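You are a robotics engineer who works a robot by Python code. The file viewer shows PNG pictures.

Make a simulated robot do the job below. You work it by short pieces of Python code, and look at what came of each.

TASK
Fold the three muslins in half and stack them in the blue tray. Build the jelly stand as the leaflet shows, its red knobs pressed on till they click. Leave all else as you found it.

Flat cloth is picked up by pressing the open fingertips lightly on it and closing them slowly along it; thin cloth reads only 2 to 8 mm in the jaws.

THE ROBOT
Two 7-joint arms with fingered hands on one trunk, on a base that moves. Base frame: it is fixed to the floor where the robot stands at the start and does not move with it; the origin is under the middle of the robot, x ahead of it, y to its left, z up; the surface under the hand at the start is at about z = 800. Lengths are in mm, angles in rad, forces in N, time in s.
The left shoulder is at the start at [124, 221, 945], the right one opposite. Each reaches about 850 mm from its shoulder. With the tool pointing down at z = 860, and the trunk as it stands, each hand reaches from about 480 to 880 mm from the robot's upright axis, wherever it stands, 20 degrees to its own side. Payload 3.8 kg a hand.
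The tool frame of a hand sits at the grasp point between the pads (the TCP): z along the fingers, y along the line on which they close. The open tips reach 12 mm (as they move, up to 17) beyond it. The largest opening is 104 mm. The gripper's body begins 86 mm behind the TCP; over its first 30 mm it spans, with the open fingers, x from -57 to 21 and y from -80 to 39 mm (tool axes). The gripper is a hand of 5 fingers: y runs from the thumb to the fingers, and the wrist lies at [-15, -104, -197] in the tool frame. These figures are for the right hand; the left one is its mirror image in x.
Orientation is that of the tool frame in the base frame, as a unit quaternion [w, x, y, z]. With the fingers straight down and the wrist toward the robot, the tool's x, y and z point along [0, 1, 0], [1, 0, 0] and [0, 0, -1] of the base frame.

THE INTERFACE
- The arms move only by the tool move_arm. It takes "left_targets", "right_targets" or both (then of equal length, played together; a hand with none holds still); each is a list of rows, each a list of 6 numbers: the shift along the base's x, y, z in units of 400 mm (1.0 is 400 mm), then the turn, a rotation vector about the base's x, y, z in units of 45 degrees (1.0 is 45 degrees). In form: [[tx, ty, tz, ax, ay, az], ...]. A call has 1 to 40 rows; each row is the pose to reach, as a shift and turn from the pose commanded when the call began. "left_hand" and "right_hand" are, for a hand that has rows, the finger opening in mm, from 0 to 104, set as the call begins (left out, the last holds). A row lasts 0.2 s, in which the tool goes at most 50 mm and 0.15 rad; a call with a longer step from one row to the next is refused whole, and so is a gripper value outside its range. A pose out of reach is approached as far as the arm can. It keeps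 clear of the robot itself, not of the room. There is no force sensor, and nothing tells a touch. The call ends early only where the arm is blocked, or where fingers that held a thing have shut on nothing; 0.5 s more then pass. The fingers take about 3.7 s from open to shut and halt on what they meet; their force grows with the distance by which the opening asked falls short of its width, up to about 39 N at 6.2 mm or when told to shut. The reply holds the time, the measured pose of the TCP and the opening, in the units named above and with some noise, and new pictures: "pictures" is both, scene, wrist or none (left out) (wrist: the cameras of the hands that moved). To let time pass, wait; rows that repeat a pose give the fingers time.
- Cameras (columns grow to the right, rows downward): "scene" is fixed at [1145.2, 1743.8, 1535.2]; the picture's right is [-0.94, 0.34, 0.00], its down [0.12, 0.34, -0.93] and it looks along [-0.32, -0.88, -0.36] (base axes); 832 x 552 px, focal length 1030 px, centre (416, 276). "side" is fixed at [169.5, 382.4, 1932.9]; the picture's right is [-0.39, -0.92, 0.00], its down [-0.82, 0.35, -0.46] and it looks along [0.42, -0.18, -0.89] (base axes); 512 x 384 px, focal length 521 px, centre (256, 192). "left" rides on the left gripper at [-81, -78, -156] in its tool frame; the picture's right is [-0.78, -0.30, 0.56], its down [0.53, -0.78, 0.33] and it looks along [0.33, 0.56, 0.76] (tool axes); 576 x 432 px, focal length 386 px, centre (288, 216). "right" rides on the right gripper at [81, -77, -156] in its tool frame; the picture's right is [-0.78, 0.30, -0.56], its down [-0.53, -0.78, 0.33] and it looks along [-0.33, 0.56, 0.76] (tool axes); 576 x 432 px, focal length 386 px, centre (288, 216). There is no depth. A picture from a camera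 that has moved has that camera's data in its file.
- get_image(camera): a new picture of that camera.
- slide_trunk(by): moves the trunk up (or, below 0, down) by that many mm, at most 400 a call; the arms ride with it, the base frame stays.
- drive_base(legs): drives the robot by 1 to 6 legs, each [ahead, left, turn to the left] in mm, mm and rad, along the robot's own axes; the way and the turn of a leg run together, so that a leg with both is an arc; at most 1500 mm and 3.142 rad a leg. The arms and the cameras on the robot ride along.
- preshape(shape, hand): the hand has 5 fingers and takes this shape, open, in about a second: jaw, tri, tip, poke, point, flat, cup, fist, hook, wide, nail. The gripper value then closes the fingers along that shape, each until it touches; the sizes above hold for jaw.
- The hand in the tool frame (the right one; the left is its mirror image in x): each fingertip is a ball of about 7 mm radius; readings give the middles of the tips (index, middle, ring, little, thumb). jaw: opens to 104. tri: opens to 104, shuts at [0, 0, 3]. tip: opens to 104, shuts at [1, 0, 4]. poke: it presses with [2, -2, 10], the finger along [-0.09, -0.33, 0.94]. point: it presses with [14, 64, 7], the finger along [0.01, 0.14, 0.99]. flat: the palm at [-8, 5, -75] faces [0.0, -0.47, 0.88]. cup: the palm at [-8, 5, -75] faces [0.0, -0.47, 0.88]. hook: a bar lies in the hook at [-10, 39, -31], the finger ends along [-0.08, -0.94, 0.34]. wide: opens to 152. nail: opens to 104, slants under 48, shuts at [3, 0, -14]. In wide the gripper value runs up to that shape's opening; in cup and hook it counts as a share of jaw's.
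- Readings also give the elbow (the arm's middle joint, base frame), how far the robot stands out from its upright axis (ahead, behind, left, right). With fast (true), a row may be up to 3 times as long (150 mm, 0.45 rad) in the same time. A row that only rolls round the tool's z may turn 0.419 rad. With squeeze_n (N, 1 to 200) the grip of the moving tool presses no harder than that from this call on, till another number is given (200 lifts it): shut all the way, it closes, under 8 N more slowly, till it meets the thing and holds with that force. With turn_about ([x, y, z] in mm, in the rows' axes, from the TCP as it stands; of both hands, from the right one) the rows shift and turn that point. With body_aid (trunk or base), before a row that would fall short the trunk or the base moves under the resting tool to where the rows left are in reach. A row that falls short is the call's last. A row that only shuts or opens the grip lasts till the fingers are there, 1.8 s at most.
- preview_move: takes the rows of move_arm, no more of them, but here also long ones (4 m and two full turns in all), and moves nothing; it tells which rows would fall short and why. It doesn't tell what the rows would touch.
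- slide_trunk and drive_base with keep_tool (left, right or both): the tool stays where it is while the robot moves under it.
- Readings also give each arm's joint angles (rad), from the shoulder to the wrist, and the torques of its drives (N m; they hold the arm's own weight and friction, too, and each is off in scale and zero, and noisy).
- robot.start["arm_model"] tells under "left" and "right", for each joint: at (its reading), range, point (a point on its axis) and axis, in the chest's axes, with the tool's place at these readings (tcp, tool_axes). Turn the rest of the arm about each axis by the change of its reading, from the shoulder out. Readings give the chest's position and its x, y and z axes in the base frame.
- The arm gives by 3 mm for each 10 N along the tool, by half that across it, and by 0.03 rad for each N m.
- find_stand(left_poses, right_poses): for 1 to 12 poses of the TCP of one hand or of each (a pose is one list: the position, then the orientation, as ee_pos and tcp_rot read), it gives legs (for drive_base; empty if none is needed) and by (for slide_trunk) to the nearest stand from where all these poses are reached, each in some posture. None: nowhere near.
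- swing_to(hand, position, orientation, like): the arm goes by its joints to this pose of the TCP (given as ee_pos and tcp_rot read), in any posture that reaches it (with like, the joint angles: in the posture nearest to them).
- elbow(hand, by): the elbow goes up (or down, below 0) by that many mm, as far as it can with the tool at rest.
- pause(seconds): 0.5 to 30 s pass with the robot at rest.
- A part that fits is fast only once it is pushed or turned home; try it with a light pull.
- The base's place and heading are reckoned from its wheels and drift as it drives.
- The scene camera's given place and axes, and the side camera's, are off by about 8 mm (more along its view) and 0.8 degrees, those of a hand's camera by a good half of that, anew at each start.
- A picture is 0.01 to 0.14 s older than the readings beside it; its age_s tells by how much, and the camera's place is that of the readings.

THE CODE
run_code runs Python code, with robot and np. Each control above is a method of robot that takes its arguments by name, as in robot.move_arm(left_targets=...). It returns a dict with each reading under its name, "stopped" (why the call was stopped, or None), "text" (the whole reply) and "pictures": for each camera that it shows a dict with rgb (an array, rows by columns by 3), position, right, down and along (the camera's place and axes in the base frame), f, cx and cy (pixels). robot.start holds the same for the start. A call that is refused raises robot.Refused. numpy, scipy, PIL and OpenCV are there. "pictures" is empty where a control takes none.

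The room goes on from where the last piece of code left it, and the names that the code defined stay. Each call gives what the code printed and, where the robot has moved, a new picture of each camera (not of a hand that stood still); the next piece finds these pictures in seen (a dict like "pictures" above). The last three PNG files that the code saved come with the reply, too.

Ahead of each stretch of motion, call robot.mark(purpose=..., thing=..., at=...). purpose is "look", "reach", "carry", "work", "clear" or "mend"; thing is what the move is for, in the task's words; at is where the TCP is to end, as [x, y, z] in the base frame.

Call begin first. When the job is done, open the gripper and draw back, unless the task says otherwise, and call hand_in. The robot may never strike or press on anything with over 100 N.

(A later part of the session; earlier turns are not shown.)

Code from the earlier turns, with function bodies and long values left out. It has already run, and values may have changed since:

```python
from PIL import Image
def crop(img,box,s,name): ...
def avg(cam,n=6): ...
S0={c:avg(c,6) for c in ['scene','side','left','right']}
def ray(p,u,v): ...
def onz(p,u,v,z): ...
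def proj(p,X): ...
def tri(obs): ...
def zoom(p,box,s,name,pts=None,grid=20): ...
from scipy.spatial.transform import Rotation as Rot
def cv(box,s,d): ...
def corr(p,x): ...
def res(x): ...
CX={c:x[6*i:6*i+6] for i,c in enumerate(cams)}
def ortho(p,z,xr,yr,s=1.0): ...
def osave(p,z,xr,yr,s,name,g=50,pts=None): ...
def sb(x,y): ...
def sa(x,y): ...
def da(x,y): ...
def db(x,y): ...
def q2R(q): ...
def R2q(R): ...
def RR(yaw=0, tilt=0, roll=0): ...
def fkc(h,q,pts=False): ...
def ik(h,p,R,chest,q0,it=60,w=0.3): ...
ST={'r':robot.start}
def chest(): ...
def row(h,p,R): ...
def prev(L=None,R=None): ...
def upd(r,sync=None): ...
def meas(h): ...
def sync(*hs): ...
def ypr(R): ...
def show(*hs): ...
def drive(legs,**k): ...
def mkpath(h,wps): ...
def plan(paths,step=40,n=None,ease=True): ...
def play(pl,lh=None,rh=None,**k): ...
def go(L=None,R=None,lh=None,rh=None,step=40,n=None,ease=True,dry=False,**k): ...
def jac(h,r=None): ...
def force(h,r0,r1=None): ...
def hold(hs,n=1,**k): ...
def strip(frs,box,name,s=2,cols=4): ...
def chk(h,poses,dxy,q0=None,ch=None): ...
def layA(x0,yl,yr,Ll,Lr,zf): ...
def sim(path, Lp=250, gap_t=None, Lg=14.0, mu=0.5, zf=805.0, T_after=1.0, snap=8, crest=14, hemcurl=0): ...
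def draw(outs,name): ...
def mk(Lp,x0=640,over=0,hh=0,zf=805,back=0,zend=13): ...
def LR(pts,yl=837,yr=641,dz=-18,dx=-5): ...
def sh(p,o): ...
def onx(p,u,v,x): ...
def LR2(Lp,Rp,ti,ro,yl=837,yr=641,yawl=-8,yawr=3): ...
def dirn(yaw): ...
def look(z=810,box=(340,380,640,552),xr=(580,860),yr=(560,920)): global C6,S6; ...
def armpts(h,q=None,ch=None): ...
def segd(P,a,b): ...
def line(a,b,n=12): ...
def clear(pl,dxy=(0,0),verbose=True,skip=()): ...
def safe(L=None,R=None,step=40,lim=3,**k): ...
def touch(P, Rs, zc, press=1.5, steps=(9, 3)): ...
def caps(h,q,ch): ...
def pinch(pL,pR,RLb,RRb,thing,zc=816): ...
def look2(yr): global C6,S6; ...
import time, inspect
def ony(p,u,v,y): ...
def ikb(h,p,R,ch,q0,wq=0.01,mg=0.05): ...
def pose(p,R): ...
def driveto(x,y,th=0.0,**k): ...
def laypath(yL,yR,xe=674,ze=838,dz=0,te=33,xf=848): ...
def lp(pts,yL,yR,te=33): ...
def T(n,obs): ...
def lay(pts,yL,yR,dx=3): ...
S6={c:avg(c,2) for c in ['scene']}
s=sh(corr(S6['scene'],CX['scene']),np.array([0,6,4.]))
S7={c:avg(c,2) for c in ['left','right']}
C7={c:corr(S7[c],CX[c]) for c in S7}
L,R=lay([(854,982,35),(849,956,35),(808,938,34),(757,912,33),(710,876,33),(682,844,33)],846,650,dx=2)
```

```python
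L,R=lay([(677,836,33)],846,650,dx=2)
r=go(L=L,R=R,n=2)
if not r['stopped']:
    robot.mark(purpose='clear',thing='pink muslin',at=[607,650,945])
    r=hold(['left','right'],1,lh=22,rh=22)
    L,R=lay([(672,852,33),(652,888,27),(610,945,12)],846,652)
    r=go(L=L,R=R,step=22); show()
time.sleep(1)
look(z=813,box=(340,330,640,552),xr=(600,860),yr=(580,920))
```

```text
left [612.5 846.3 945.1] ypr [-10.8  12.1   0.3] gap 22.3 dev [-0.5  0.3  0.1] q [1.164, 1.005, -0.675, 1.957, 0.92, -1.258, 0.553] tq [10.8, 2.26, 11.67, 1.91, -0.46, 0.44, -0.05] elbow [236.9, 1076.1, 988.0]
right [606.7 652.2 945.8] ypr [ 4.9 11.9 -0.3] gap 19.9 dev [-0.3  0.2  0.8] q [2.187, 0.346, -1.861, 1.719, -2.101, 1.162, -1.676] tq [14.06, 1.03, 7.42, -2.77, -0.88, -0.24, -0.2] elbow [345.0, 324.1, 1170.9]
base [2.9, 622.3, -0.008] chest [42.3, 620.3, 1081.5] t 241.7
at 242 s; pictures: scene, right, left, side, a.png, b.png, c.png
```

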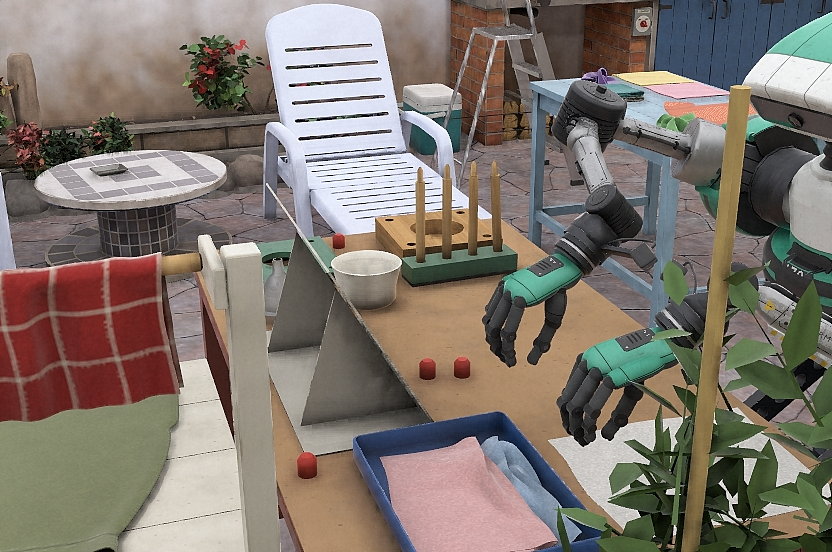

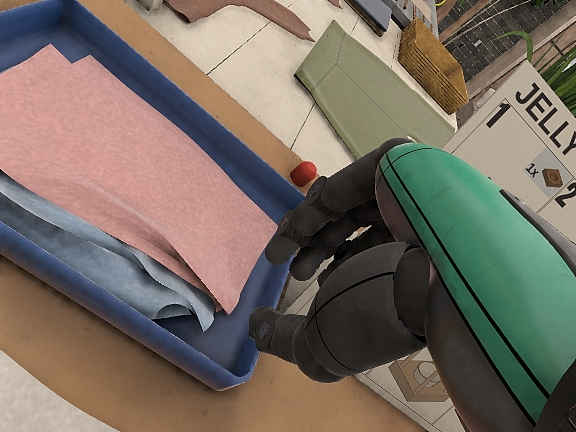

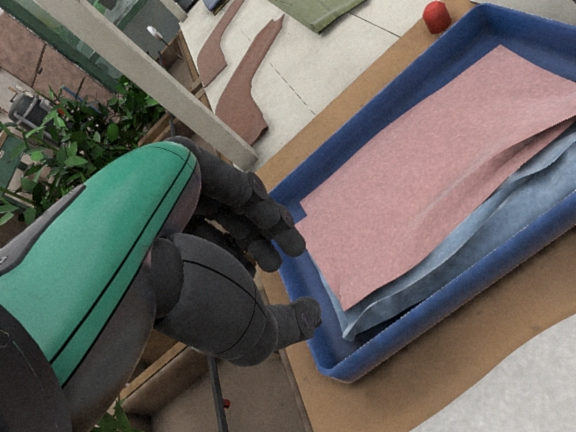

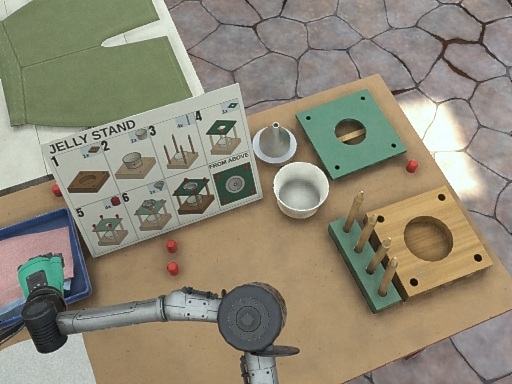

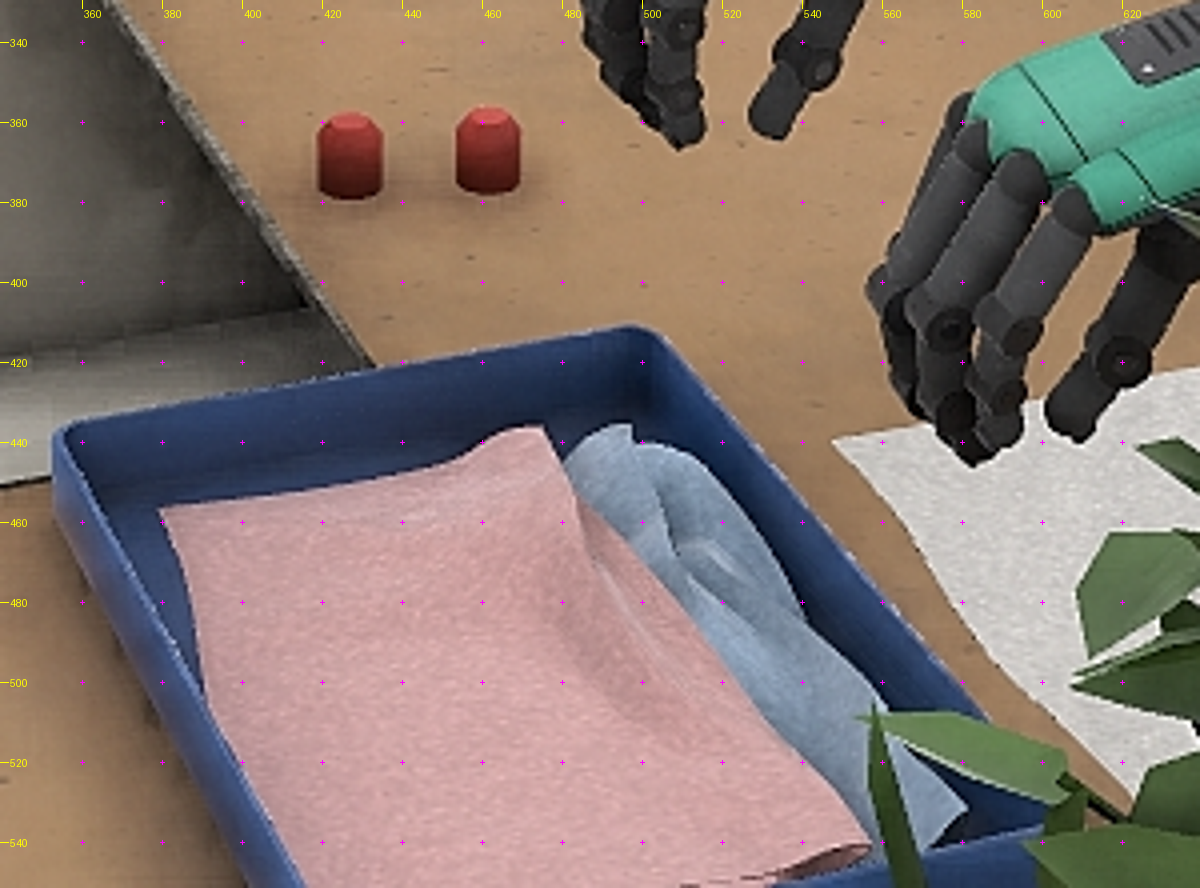

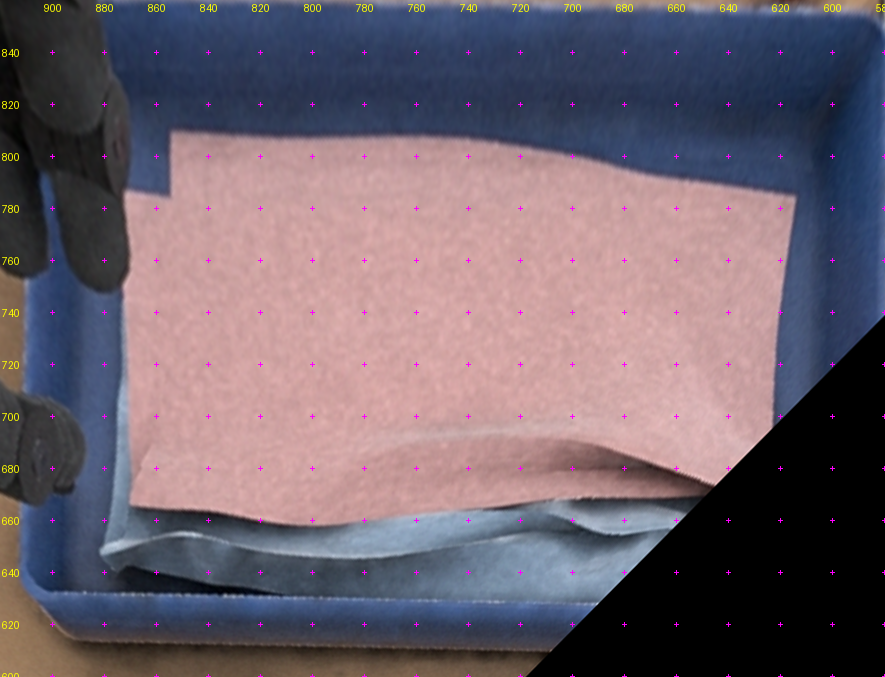

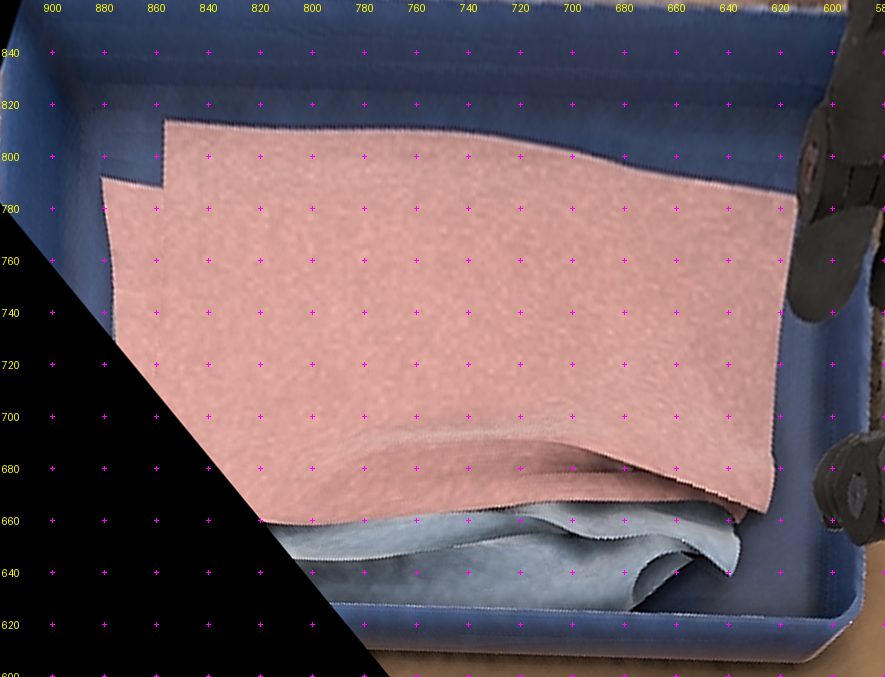

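```python
def settle():
    time.sleep(.5); r=upd(robot.pause(seconds=0.5)); sync(); return r
robot.mark(purpose='reach',thing='white muslin',at=[417,673,816])
r=driveto(-55,622,-0.008); settle()
RLb=RR(-9,0.6,0.4); RRb=RR(2,0.8,-0.5)
L=[(np.array([480,864,920.]),RR(-10,4,.4)),(np.array([437,872,875.]),RLb)]
R=[(np.array([465,666,920.]),RR(3,4,-.5)),(np.array([417,673,875.]),RRb)]
if not r['stopped'] and safe(L=L,R=R,step=24):
    r=go(L=L,R=R,step=24,lh=60,rh=60,squeeze_n=14); show()
S6={c:avg(c,2) for c in ['left','right']}
C6={c:corr(S6[c],CX[c]) for c in S6}
osave(C6['left'],803.5,(240,680),(600,960),2,'a.png',g=20)
osave(C6['right'],803.5,(240,680),(600,960),2,'b.png',g=20)
```

```text
clear {'LR': (11, 'cam', 'cam', 7)} ikerr {'left': np.float64(0.0), 'right': np.float64(0.0)} {'left': array([ 0.93,  1.37, -0.66,  2.27,  1.06, -1.2 ,  0.73]), 'right': array([ 2.13,  0.3 , -1.85,  1.99, -2.03,  1.36, -1.4 ])}
STOPPED stopped in row 5 (left hand): the arm was blocked; the commanded pose is now the measured one
left short by [ 96.7 -18.7  65.9]
right short by [ 92.8 -14.4  60.4]
left [533.7 853.3 940.9] ypr [-11.    9.1  -0.1] gap 59.0 dev [0. 0. 0.] q [1.138, 1.061, -0.646, 2.016, 0.981, -1.3, 0.562] tq [8.56, 4.0, 12.34, 1.62, -0.55, 0.54, 0.02] elbow [167.9, 1084.2, 993.1]
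right [509.8 658.6 935.4] ypr [ 3.8  8.4 -0.3] gap 60.7 dev [0. 0. 0.] q [2.194, 0.347, -1.836, 1.817, -2.056, 1.243, -1.611] tq [14.21, 2.16, 7.78, -2.36, -0.79, -0.11, -0.21] elbow [284.9, 322.0, 1173.1]
base [-53.0, 621.6, -0.011] chest [-13.2, 622.8, 1081.1] t 247.8
at 248 s; pictures: scene, right, left, side, a.png, b.png
```

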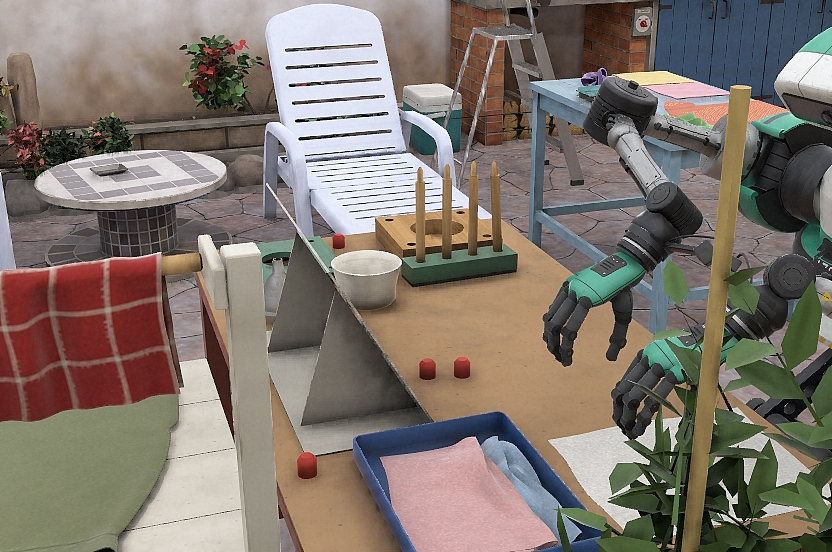

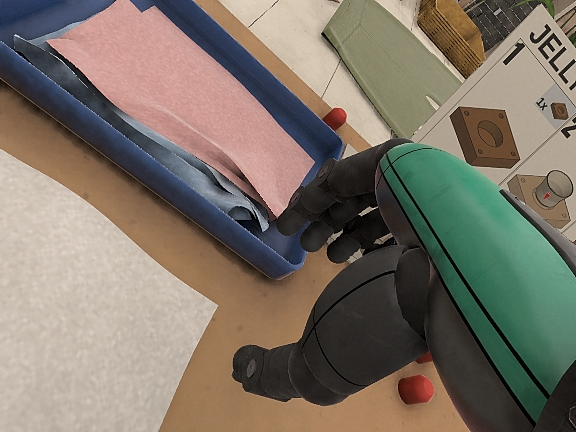

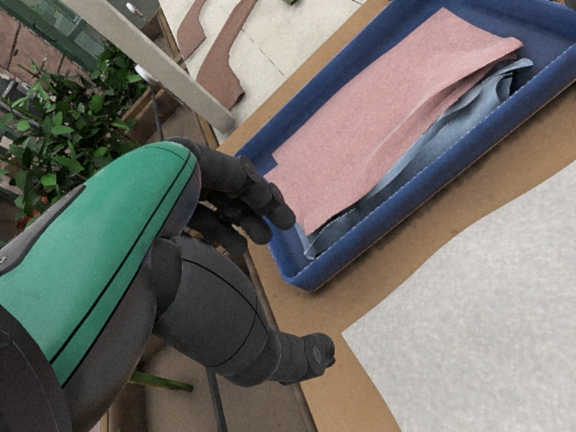

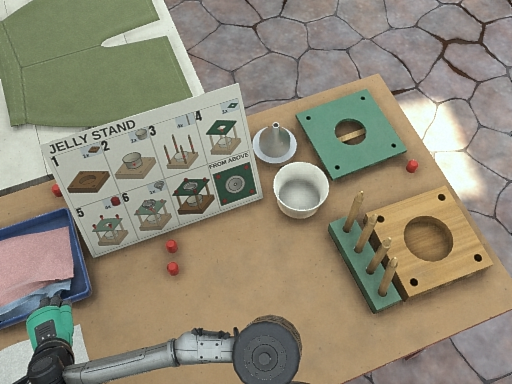

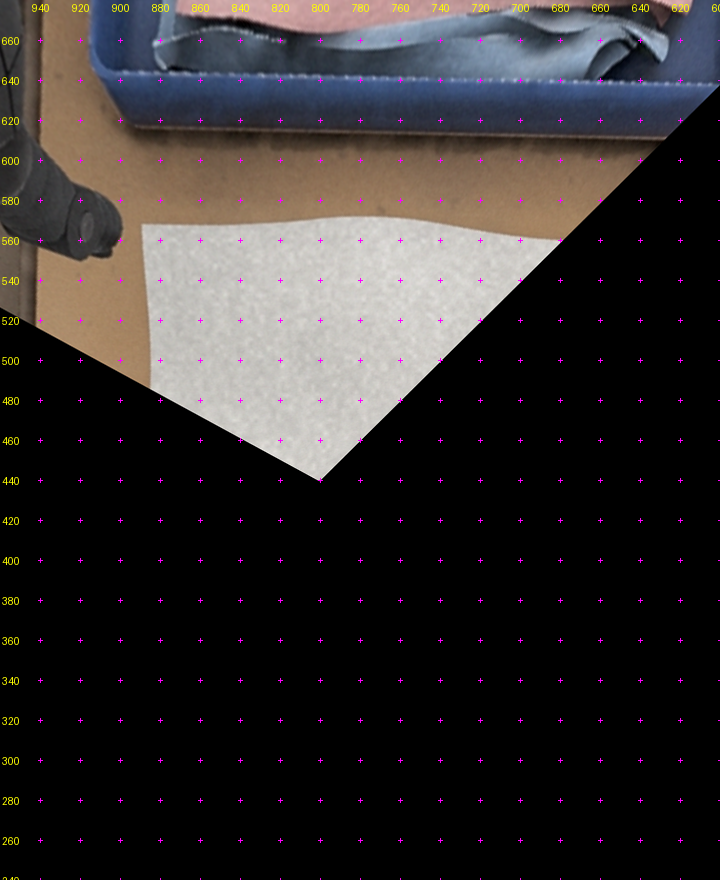

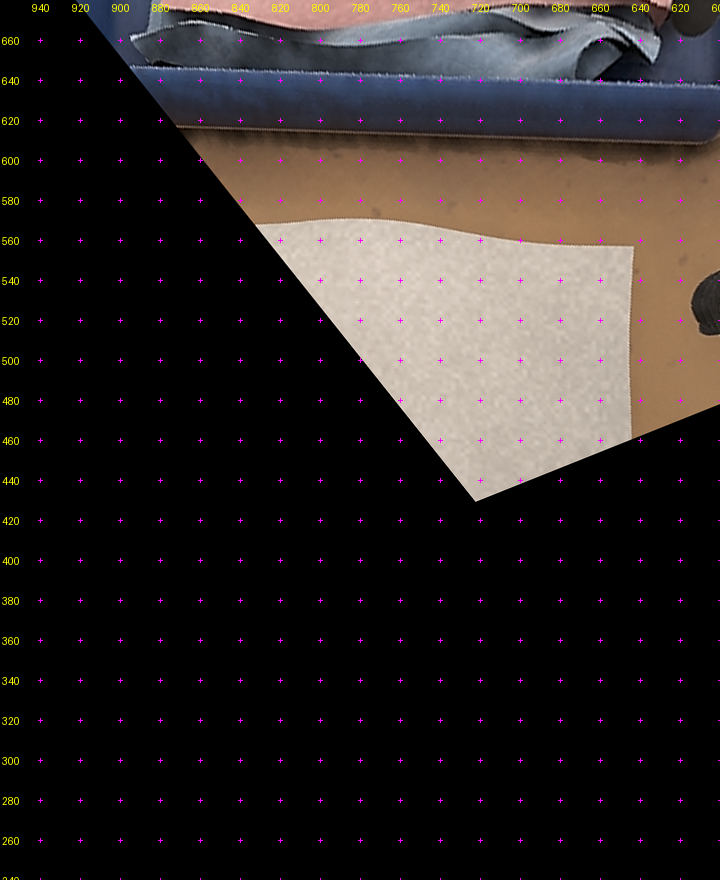

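```python
print(ST['r']['text'])
Lp=C6['left']
zoom(S6['left'],(0,0,330,432),2.6,'a.png',grid=20)
# cane base from two poses
def camAt(h,p,R):
    m=np.array([1,1,1.]) 
    T0,R0_=meas(h); q=dict(C6[h])
    q['position']=np.array(p)+R@(R0_.T@(C6[h]['position']-T0))
    for k in('right','down','along'): q[k]=R@(R0_.T@C6[h][k])
    return q
A=camAt('left',[497.6,690.2,1005],RR(-12.2,0.8,0.5))
print('cane base',tri([(A,151,401),(Lp,194,389)]))
print('cane up',[onx(Lp,130,378,x).round(0) for x in (560,600,640)])
Image.fromarray(S0['left']['rgb']).resize((1152,864)).save('b.png')
print(S0['left']['position'],S0['left']['along'])
```

```text
clock: 247.8
left_ee_pos: [533.7, 853.3, 940.9]
left_tcp_rot: [0.062, 0.769, 0.634, 0.05]
left_finger_gap: 59.0
left_shape: jaw
left_fingertips: [[-6.6, 37.2, 3.2], [10.9, 36.7, 4.1], [27.4, 37.8, 1.0], [43.0, 39.3, -12.9], [-0.6, -37.6, 2.9]]
left_joint angles: [1.138, 1.061, -0.646, 2.016, 0.981, -1.3, 0.562]
left_joint torques: [8.56, 4.0, 12.34, 1.62, -0.55, 0.54, 0.02]
left_elbow: [167.9, 1084.2, 993.1]
right_ee_pos: [509.8, 658.6, 935.4]
right_tcp_rot: [0.052, 0.682, 0.728, 0.052]
right_finger_gap: 60.7
right_shape: jaw
right_fingertips: [[5.8, 37.3, 3.1], [-10.9, 36.4, 3.7], [-28.1, 37.5, 0.6], [-43.3, 40.0, -12.0], [0.0, -38.0, 2.8]]
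right_joint angles: [2.194, 0.347, -1.836, 1.817, -2.056, 1.243, -1.611]
right_joint torques: [14.21, 2.16, 7.78, -2.36, -0.79, -0.11, -0.21]
right_elbow: [284.9, 322.0, 1173.1]
left joints allow a turn about the tool's z of: [3.316, -2.793]
right joints allow a turn about the tool's z of: [2.094, -0.873]
trunk travel left (down, up): [-158.0, 298.0]
robot x, y, heading: [-53.0, 621.6, -0.011]
stands out: [650.0, 370.0, 550.0, 350.0]
chest position: [-13.2, 622.8, 1081.1]
chest axes: [[0.9724, -0.0143, -0.2329], [0.014, 0.9999, -0.0032], [0.2329, -0.0002, 0.9725]]
stopped in row 5 (left hand): the arm was blocked; the commanded pose is now the measured one
cane base (array([ 748.37596053, 1215.87634102,  629.54127039]), [array([0.2, 0.1]), array([-0.2, -0.1])])
cane up [array([560., 979., 936.]), array([ 600., 1030.,  895.]), array([ 640., 1081.,  855.])]
[ 429.9  226.8 1212.6] [ 0.5598  0.3361 -0.7573]
at 248 s; pictures: a.png, b.png
```

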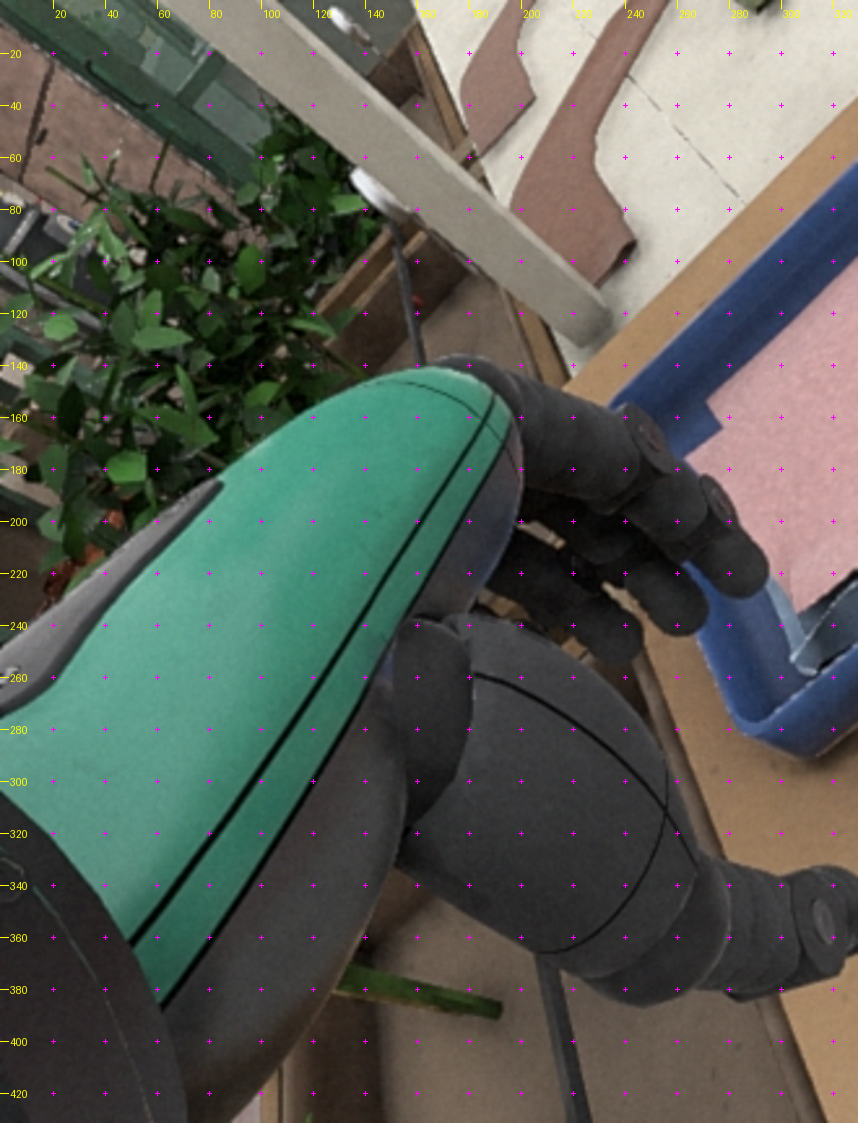

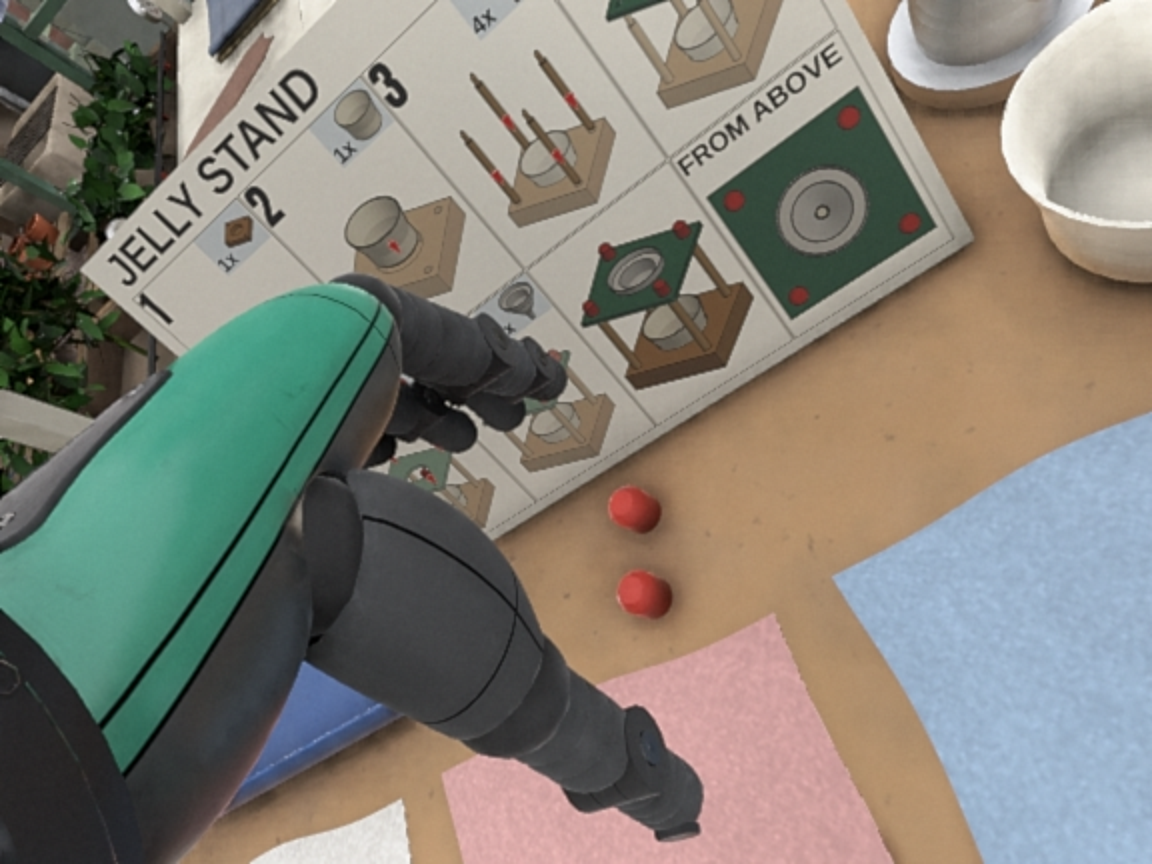

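```python
cp,cR=chest()
for bx,by in((-55,560),(-55,520),(-55,490)):
    ch=(cp+[bx+53,by-621.6,0],cR); out=[]
    for h,P,Rb in(('left',[[500,820,930],[437,872,875],[437,872,815]],RLb),('right',[[480,620,930],[417,673,875],[417,673,815]],RRb)):
        q=np.array(ST['r'][h+'_joint angles'])
        for p in P:
            q,e=ikb(h,p,Rb,ch,q); a,b,_=caps(h,q,ch)['elbow']; out.append((h,round(e,1),((a+b)/2).round(0).tolist(),q.round(2).tolist()))
    print(bx,by); [print('  ',o) for o in out]
```

```text
-55 560
   ('left', np.float64(0.0), [155.0, 1036.0, 1002.0], [1.14, 1.13, -0.63, 2.02, 1.09, -1.42, 0.55])
   ('left', np.float64(0.1), [53.0, 1074.0, 1077.0], [1.02, 1.6, -0.79, 2.22, 1.23, -0.98, 0.59])
   ('left', np.float64(0.0), [58.0, 1073.0, 1066.0], [0.93, 1.58, -0.89, 2.2, 1.06, -0.86, 0.66])
   ('right', np.float64(0.0), [291.0, 287.0, 1172.0], [2.18, 0.27, -1.79, 1.75, -1.9, 1.32, -1.63])
   ('right', np.float64(0.0), [302.0, 338.0, 1156.0], [2.12, 0.09, -1.82, 1.81, -1.99, 1.37, -1.38])
   ('right', np.float64(0.0), [309.0, 348.0, 1127.0], [2.03, 0.05, -1.92, 1.8, -2.1, 1.32, -1.3])
-55 520
   ('left', np.float64(0.0), [131.0, 1010.0, 1015.0], [1.09, 1.23, -0.59, 1.98, 1.18, -1.34, 0.46])
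   ('left', np.float64(0.1), [33.0, 1034.0, 1096.0], [1.02, 1.7, -0.82, 2.16, 1.35, -0.88, 0.45])
   ('left', np.float64(0.0), [42.0, 1034.0, 1085.0], [0.94, 1.67, -0.92, 2.14, 1.18, -0.75, 0.53])
   ('right', np.float64(0.0), [297.0, 286.0, 1169.0], [2.16, 0.13, -1.77, 1.63, -1.89, 1.34, -1.62])
   ('right', np.float64(0.0), [301.0, 337.0, 1151.0], [2.1, -0.04, -1.81, 1.68, -1.97, 1.38, -1.39])
   ('right', np.float64(0.0), [306.0, 346.0, 1122.0], [2.01, -0.08, -1.91, 1.66, -2.07, 1.32, -1.31])
-55 490
   ('left', np.float64(0.0), [115.0, 988.0, 1026.0], [1.06, 1.31, -0.58, 1.94, 1.24, -1.28, 0.39])
   ('left', np.float64(0.1), [22.0, 1003.0, 1106.0], [1.02, 1.75, -0.85, 2.1, 1.44, -0.83, 0.34])
   ('left', np.float64(0.0), [32.0, 1004.0, 1095.0], [0.94, 1.71, -0.95, 2.08, 1.29, -0.69, 0.41])
   ('right', np.float64(0.0), [298.0, 285.0, 1165.0], [2.15, 0.04, -1.75, 1.53, -1.89, 1.35, -1.63])
   ('right', np.float64(0.0), [297.0, 336.0, 1146.0], [2.09, -0.14, -1.8, 1.56, -1.95, 1.38, -1.41])
   ('right', np.float64(0.0), [300.0, 345.0, 1117.0], [2.0, -0.18, -1.9, 1.54, -2.04, 1.32, -1.34])
at 248 s; pictures: none, as the robot has not moved
```

```python
robot.mark(purpose='reach',thing='white muslin',at=[417,673,816])
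r=driveto(-62,488,-0.011); settle(); show()
L=[(np.array([490,815,925.]),RR(-10,4,.4)),(np.array([438,870,875.]),RLb)]
R=[(np.array([468,618,922.]),RR(3,4,-.5)),(np.array([417,672,875.]),RRb)]
if not r['stopped'] and safe(L=L,R=R,step=26):
    r=go(L=L,R=R,step=26); show(); print(r['stands out'])
S6={c:avg(c,2) for c in ['left','right']}
C6={c:corr(S6[c],CX[c]) for c in S6}
osave(C6['left'],803.5,(240,680),(600,960),2,'a.png',g=20)
osave(C6['right'],803.5,(240,680),(600,960),2,'b.png',g=20)
```

```text
STOPPED stopped in leg 1: the robot was blocked; the commanded pose is now the measured one
left [534.8 849.6 945.4] ypr [-11.3   9.2   0. ] gap 59.2 dev [0. 0. 0.] q [1.147, 1.052, -0.646, 2.009, 0.981, -1.309, 0.56] tq [9.49, 4.42, 11.78, 1.86, -0.54, 0.49, 0.03] elbow [173.0, 1084.9, 993.0]
right [508.3 657.9 936.9] ypr [ 3.5  8.4 -0.1] gap 60.7 dev [0. 0. 0.] q [2.196, 0.346, -1.834, 1.817, -2.054, 1.246, -1.609] tq [13.76, 1.55, 7.48, -2.33, -0.78, -0.11, -0.18] elbow [283.1, 323.9, 1173.9]
base [-53.1, 622.5, -0.016] chest [-14.1, 622.3, 1081.2] t 252.7
at 253 s; pictures: scene, left, side, a.png, b.png
```

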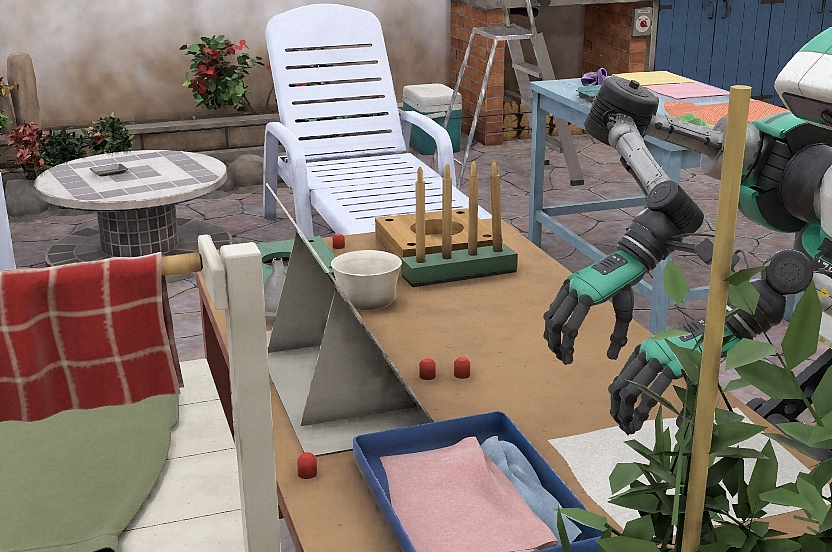

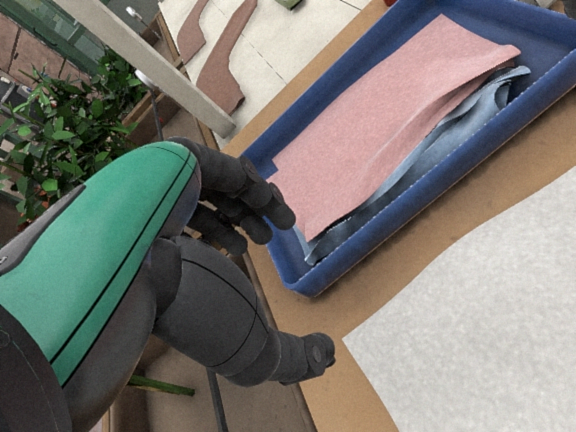

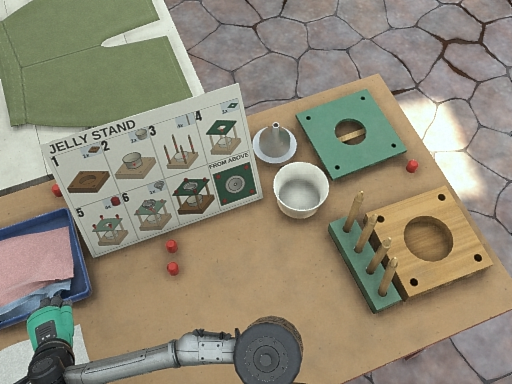

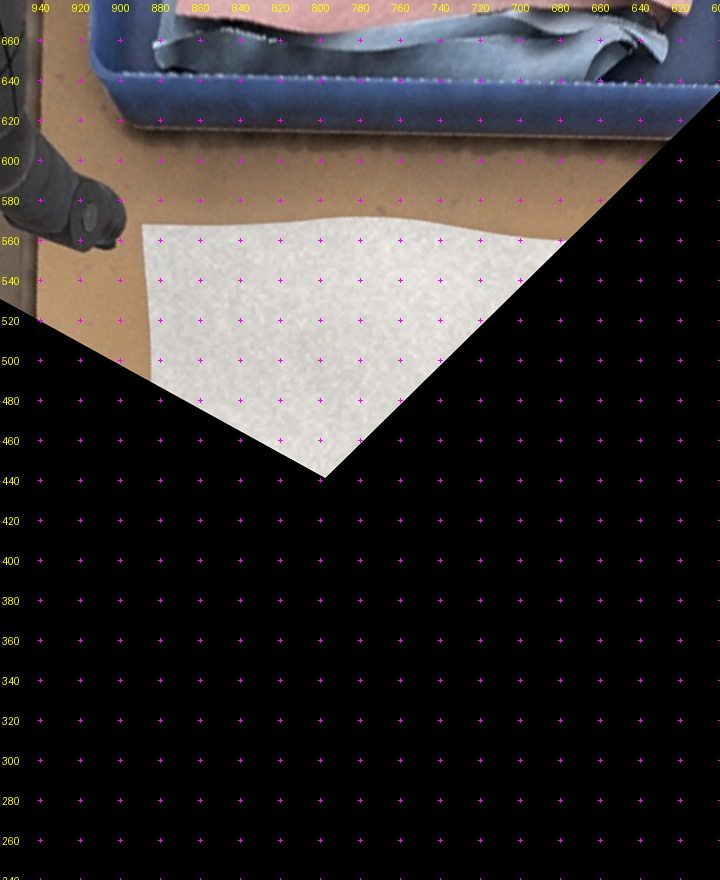

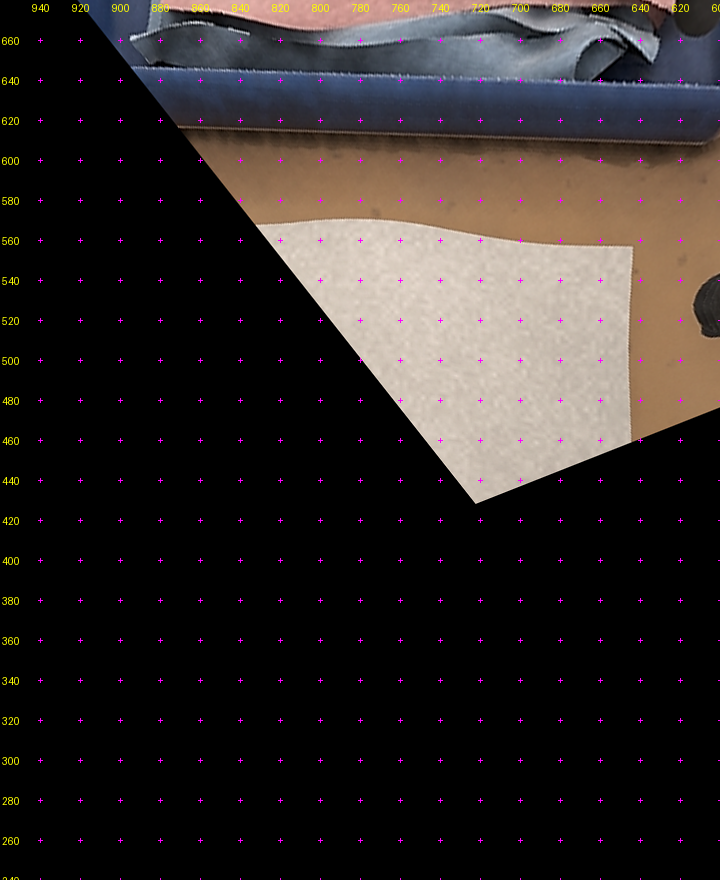

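```python
A1=camAt('left',[680.2,846.3,842.3],RR(-11.9,33.1,.6)); A2=camAt('left',[654.5,845.8,866.5],RR(-12.3,33.1,.8)); A3=camAt('left',[497.6,690.2,1005],RR(-12.2,.8,.5)); A4=camAt('left',[612,845.9,945.2],RR(-11.9,11.8,.5))
print('dial near',tri([(A1,150,385),(A2,170,383)]))
print('dial 2',tri([(A3,83,97),(C6['left'],147,78)]))
print('dial 3',tri([(A3,65,10),(C6['left'],134,10)]))
print('rack post foot',tri([(C6['left'],228,131),(A4,243,163)]))
# bed edges in current picture at soil level
for u,v in [(215,380),(225,430),(103,425),(145,430),(280,355),(315,430)]: print((u,v),onz(C6['left'],u,v,630).round(0),onz(C6['left'],u,v,700).round(0))
q=np.array(ST['r']['left_joint angles']); c=caps('left',q,chest())
for k in('upper','elbow','fore1','fore2'): print(k,c[k][0].round(0),c[k][1].round(0),c[k][2])
print(ST['r']['stands out'])
f=robot.find_stand(left_poses=[pose([438,870,816],RLb)],right_poses=[pose([417,672,816],RRb)]); print(f['text'])
```

```text
dial near (array([ 860.47969262, 1099.09218196,  749.70115982]), [array([0.1, 0.8]), array([-0.1, -0.7])])
dial 2 (array([1538.56018118, 1029.93619929,  782.57657329]), [array([0.1, 0. ]), array([-0.1, -0. ])])
dial 3 (array([2141.50354073,  985.51412897,  808.76519686]), [array([-0.7, -0.2]), array([0.6, 0.2])])
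rack post foot (array([1096.89402154,  916.98445144,  730.83844479]), [array([-0.9,  0.2]), array([ 1. , -0.2])])
(215, 380) [ 742. 1170.  630.] [ 692. 1112.  700.]
(225, 430) [ 664. 1174.  630.] [ 626. 1115.  700.]
(103, 425) [ 829. 1454.  630.] [ 766. 1352.  700.]
(145, 430) [ 757. 1340.  630.] [ 704. 1256.  700.]
(280, 355) [ 702. 1045.  630.] [ 658. 1006.  700.]
(315, 430) [ 589. 1038.  630.] [ 563. 1000.  700.]
upper [  29.  843. 1072.] [ 174. 1085.  993.] 55
elbow [ 168. 1099. 1024.] [ 180. 1071.  961.] 52
fore1 [ 174. 1085.  993.] [ 263. 1036. 1032.] 36
fore2 [ 263. 1036. 1032.] [ 406.  891. 1124.] 24
[650.0, 370.0, 550.0, 360.0]
legs: []
by: 0.0
at 253 s; pictures: scene, side
```

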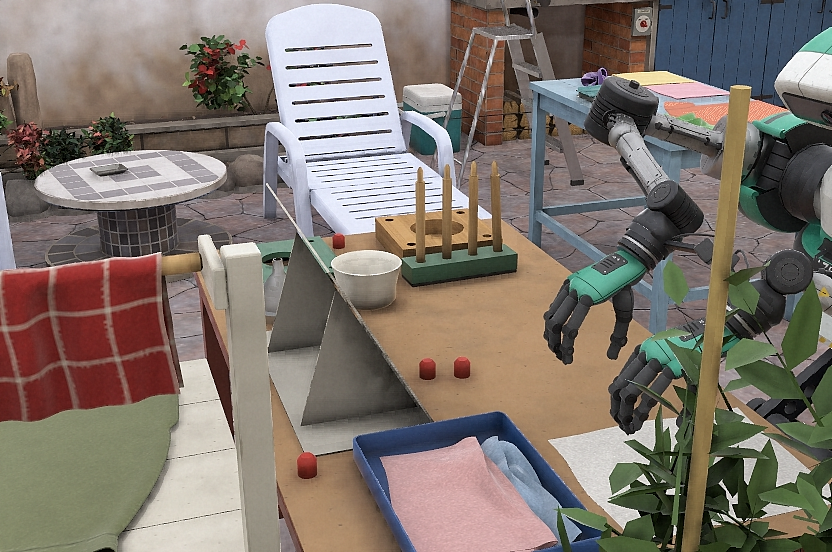

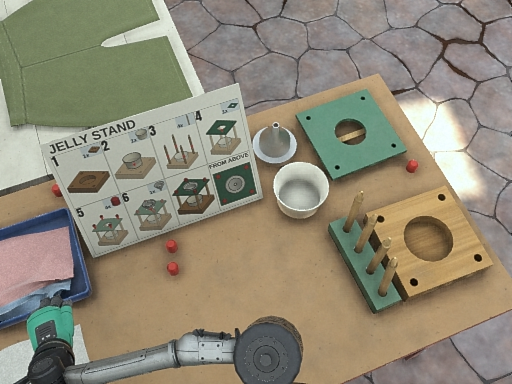

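```python
def chestAt(bx,by,th,dz=0):
    cp,cR=chest(); x0,y0,t0=ST['r']['robot x, y, heading']; Rz=Rot.from_euler('z',th-t0).as_matrix()
    return (np.array([bx,by,dz])+Rz@(cp-[x0,y0,0]),Rz@cR)
for bx,by,th in((-60,400,0.0),(-60,400,.26),(-50,350,.26),(-40,330,.35),(-20,300,.35),(-20,350,.35),(-20,380,.26)):
    ch=chestAt(bx,by,th); out=[]
    for h,P,Rb,q in(('left',[[438,870,815]],RLb,[1.1,0.8,-0.9,1.6,0.8,-1.2,0.5]),('right',[[417,672,815]],RRb,[1.9,0.2,-1.9,1.3,-2.0,1.0,-1.9])):
        q=np.array(q)
        for p in P:
            q,e=ikb(h,p,Rb,ch,q); a,b,_=caps(h,q,ch)['elbow']; out.append((h,round(e,1),((a+b)/2).round(0).tolist(),q.round(2).tolist()))
    print(bx,by,th); [print('  ',o) for o in out]
```

```text
-60 400 0.0
   ('left', np.float64(0.2), [37.0, 845.0, 883.0], [0.19, 0.83, 0.45, 1.83, 1.02, -1.39, -0.24])
   ('right', np.float64(23.0), [276.0, 307.0, 1018.0], [1.6, -0.35, -1.57, 1.21, -2.44, 1.51, -1.6])
-60 400 0.26
   ('left', np.float64(0.1), [7.0, 909.0, 980.0], [0.99, 1.11, -0.71, 1.65, 1.27, -1.04, -0.05])
   ('right', np.float64(0.1), [331.0, 339.0, 1102.0], [1.94, -0.12, -1.89, 1.4, -2.04, 1.41, -1.3])
-50 350 0.26
   ('left', np.float64(0.1), [9.0, 861.0, 983.0], [0.95, 1.13, -0.64, 1.54, 1.37, -1.04, -0.22])
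   ('right', np.float64(0.1), [313.0, 335.0, 1091.0], [1.91, -0.3, -1.88, 1.16, -2.01, 1.41, -1.36])
-40 330 0.35
   ('left', np.float64(0.1), [16.0, 832.0, 966.0], [1.05, 0.97, -0.65, 1.42, 1.32, -1.12, -0.31])
   ('right', np.float64(0.1), [333.0, 337.0, 1093.0], [1.91, -0.25, -1.89, 1.18, -2.0, 1.44, -1.31])
-20 300 0.35
   ('left', np.float64(0.1), [22.0, 806.0, 969.0], [1.01, 1.02, -0.6, 1.39, 1.38, -1.12, -0.4])
   ('right', np.float64(0.4), [332.0, 329.0, 1057.0], [1.76, -0.35, -1.73, 1.03, -2.18, 1.54, -1.39])
-20 350 0.35
   ('left', np.float64(0.1), [10.0, 859.0, 973.0], [0.99, 1.07, -0.66, 1.57, 1.34, -1.08, -0.22])
   ('right', np.float64(0.1), [363.0, 342.0, 1100.0], [1.94, -0.19, -1.88, 1.34, -2.0, 1.48, -1.22])
-20 380 0.26
   ('left', np.float64(0.1), [6.0, 901.0, 1010.0], [0.93, 1.29, -0.73, 1.74, 1.4, -0.94, -0.08])
   ('right', np.float64(0.1), [358.0, 342.0, 1102.0], [1.94, -0.21, -1.87, 1.4, -2.02, 1.47, -1.23])
at 253 s; pictures: none, as the robot has not moved
```

```python
robot.mark(purpose='mend',thing='white muslin',at=[417,673,816])
r=drive([[55.,1.,0.],[4.,-289.,0.],[-43.,0.,0.366]]); st=r['stopped']; settle(); show(); print(ST['r']['stands out'])
if not st:
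    L=[(np.array([436,830,915.]),RR(-4,3,.4)),(np.array([438,870,875.]),RLb)]
    R=[(np.array([432,636,912.]),RR(9,3,-.5)),(np.array([417,672,875.]),RRb)]
    print(safe(L=L,R=R,step=24))
    pl=plan({'left':L,'right':R},24); q=np.array(ST['r']['left_joint angles'])
    for p,Rm in pl['left']:
        q,e=ikb('left',p,Rm,chest(),q); a,b,_=caps('left',q,chest())['elbow']; print(((a+b)/2).round(0),end=' ')
```

```text
left [424.2 745.6 946.5] ypr [ 9.9  9.2 -0.1] gap 59.2 dev [0. 0. 0.] q [1.148, 1.051, -0.646, 2.011, 0.979, -1.312, 0.56] tq [10.0, 2.66, 11.96, 1.86, -0.55, 0.46, 0.02] elbow [3.1, 835.1, 993.0]
right [468.1 557.7 938.1] ypr [24.7  8.6 -0.1] gap 60.7 dev [0. 0. 0.] q [2.196, 0.344, -1.834, 1.817, -2.053, 1.246, -1.609] tq [13.76, 1.88, 7.56, -2.29, -0.77, -0.11, -0.25] elbow [380.0, 166.1, 1173.9]
base [-39.0, 326.8, 0.35] chest [-6.2, 336.4, 1081.2] t 257.2
[650.0, 390.0, 550.0, 360.0]
clear {'LR': (11, 'cam', 'cam', 7)} ikerr {'left': np.float64(0.0), 'right': np.float64(0.0)} {'left': array([ 1.19,  0.98, -0.67,  1.4 ,  1.35, -1.23, -0.3 ]), 'right': array([ 2.02, -0.26, -1.82,  1.15, -1.91,  1.49, -1.38])}
True
[  3. 836. 994.] [  2. 836. 995.] [  5. 836. 995.] [  9. 835. 993.] [ 15. 833. 992.] [ 20. 831. 989.] [ 23. 829. 986.] [ 25. 828. 985.]
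at 257 s; pictures: scene, right, left, side
```

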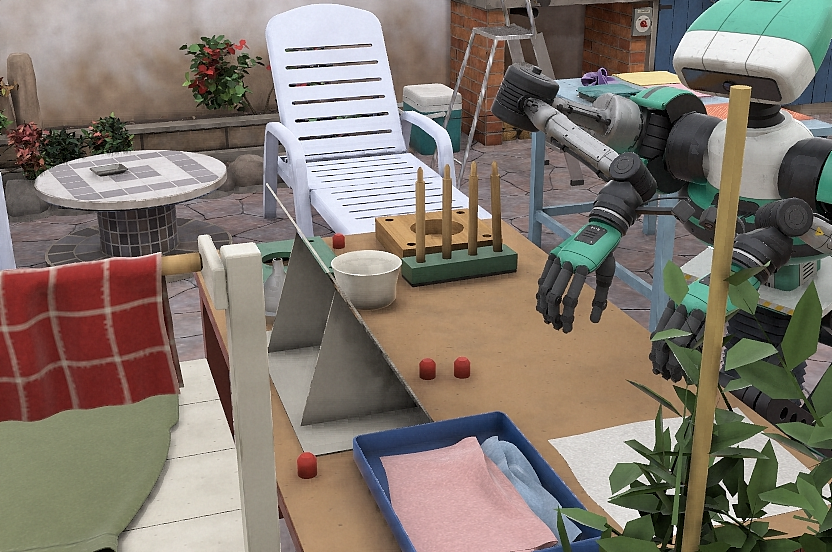

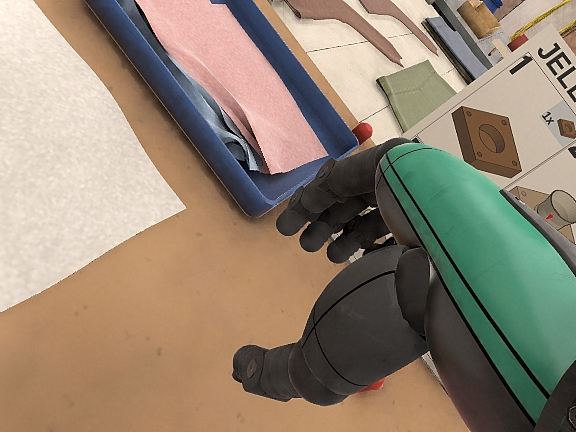

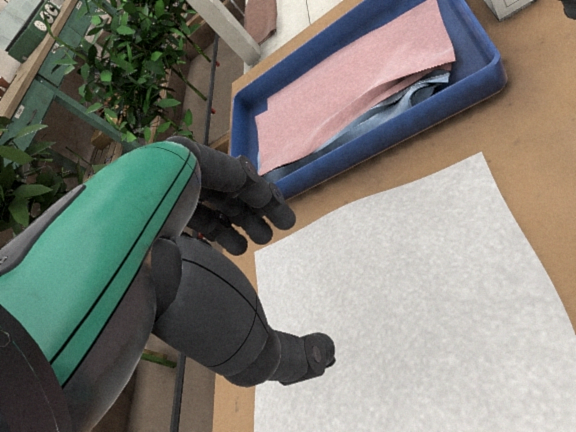

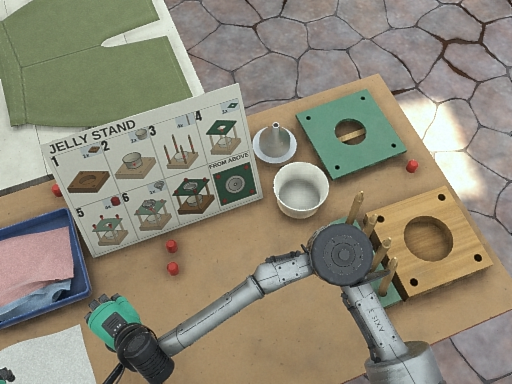

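```python
robot.mark(purpose='reach',thing='white muslin',at=[417,673,816])
r=go(L=L,R=R,step=24); show()
S6={c:avg(c,2) for c in ['left','right']}
C6={c:corr(S6[c],CX[c]) for c in S6}
osave(C6['left'],803.5,(280,680),(600,960),2,'a.png',g=20)
osave(C6['right'],803.5,(280,680),(600,960),2,'b.png',g=20)
```

```text
left [438.4 870.4 874.8] ypr [-8.9  0.9  0.6] gap 59.2 dev [ 0.4  0.4 -0.2] q [1.171, 0.972, -0.642, 1.407, 1.339, -1.232, -0.304] tq [11.74, 3.51, 11.47, 3.65, 0.16, 0.54, 0.09] elbow [24.0, 828.8, 986.1]
right [417.3 672.4 874.7] ypr [ 1.8  0.7 -0.4] gap 60.7 dev [ 0.3  0.4 -0.3] q [1.873, -0.234, -1.655, 1.15, -2.119, 1.602, -1.436] tq [14.74, 1.61, 6.11, -0.5, -0.78, -0.02, -0.19] elbow [332.9, 327.0, 1089.1]
base [-39.0, 326.7, 0.35] chest [-6.2, 336.5, 1081.2] t 259.3
at 259 s; pictures: scene, right, left, side, a.png, b.png
```

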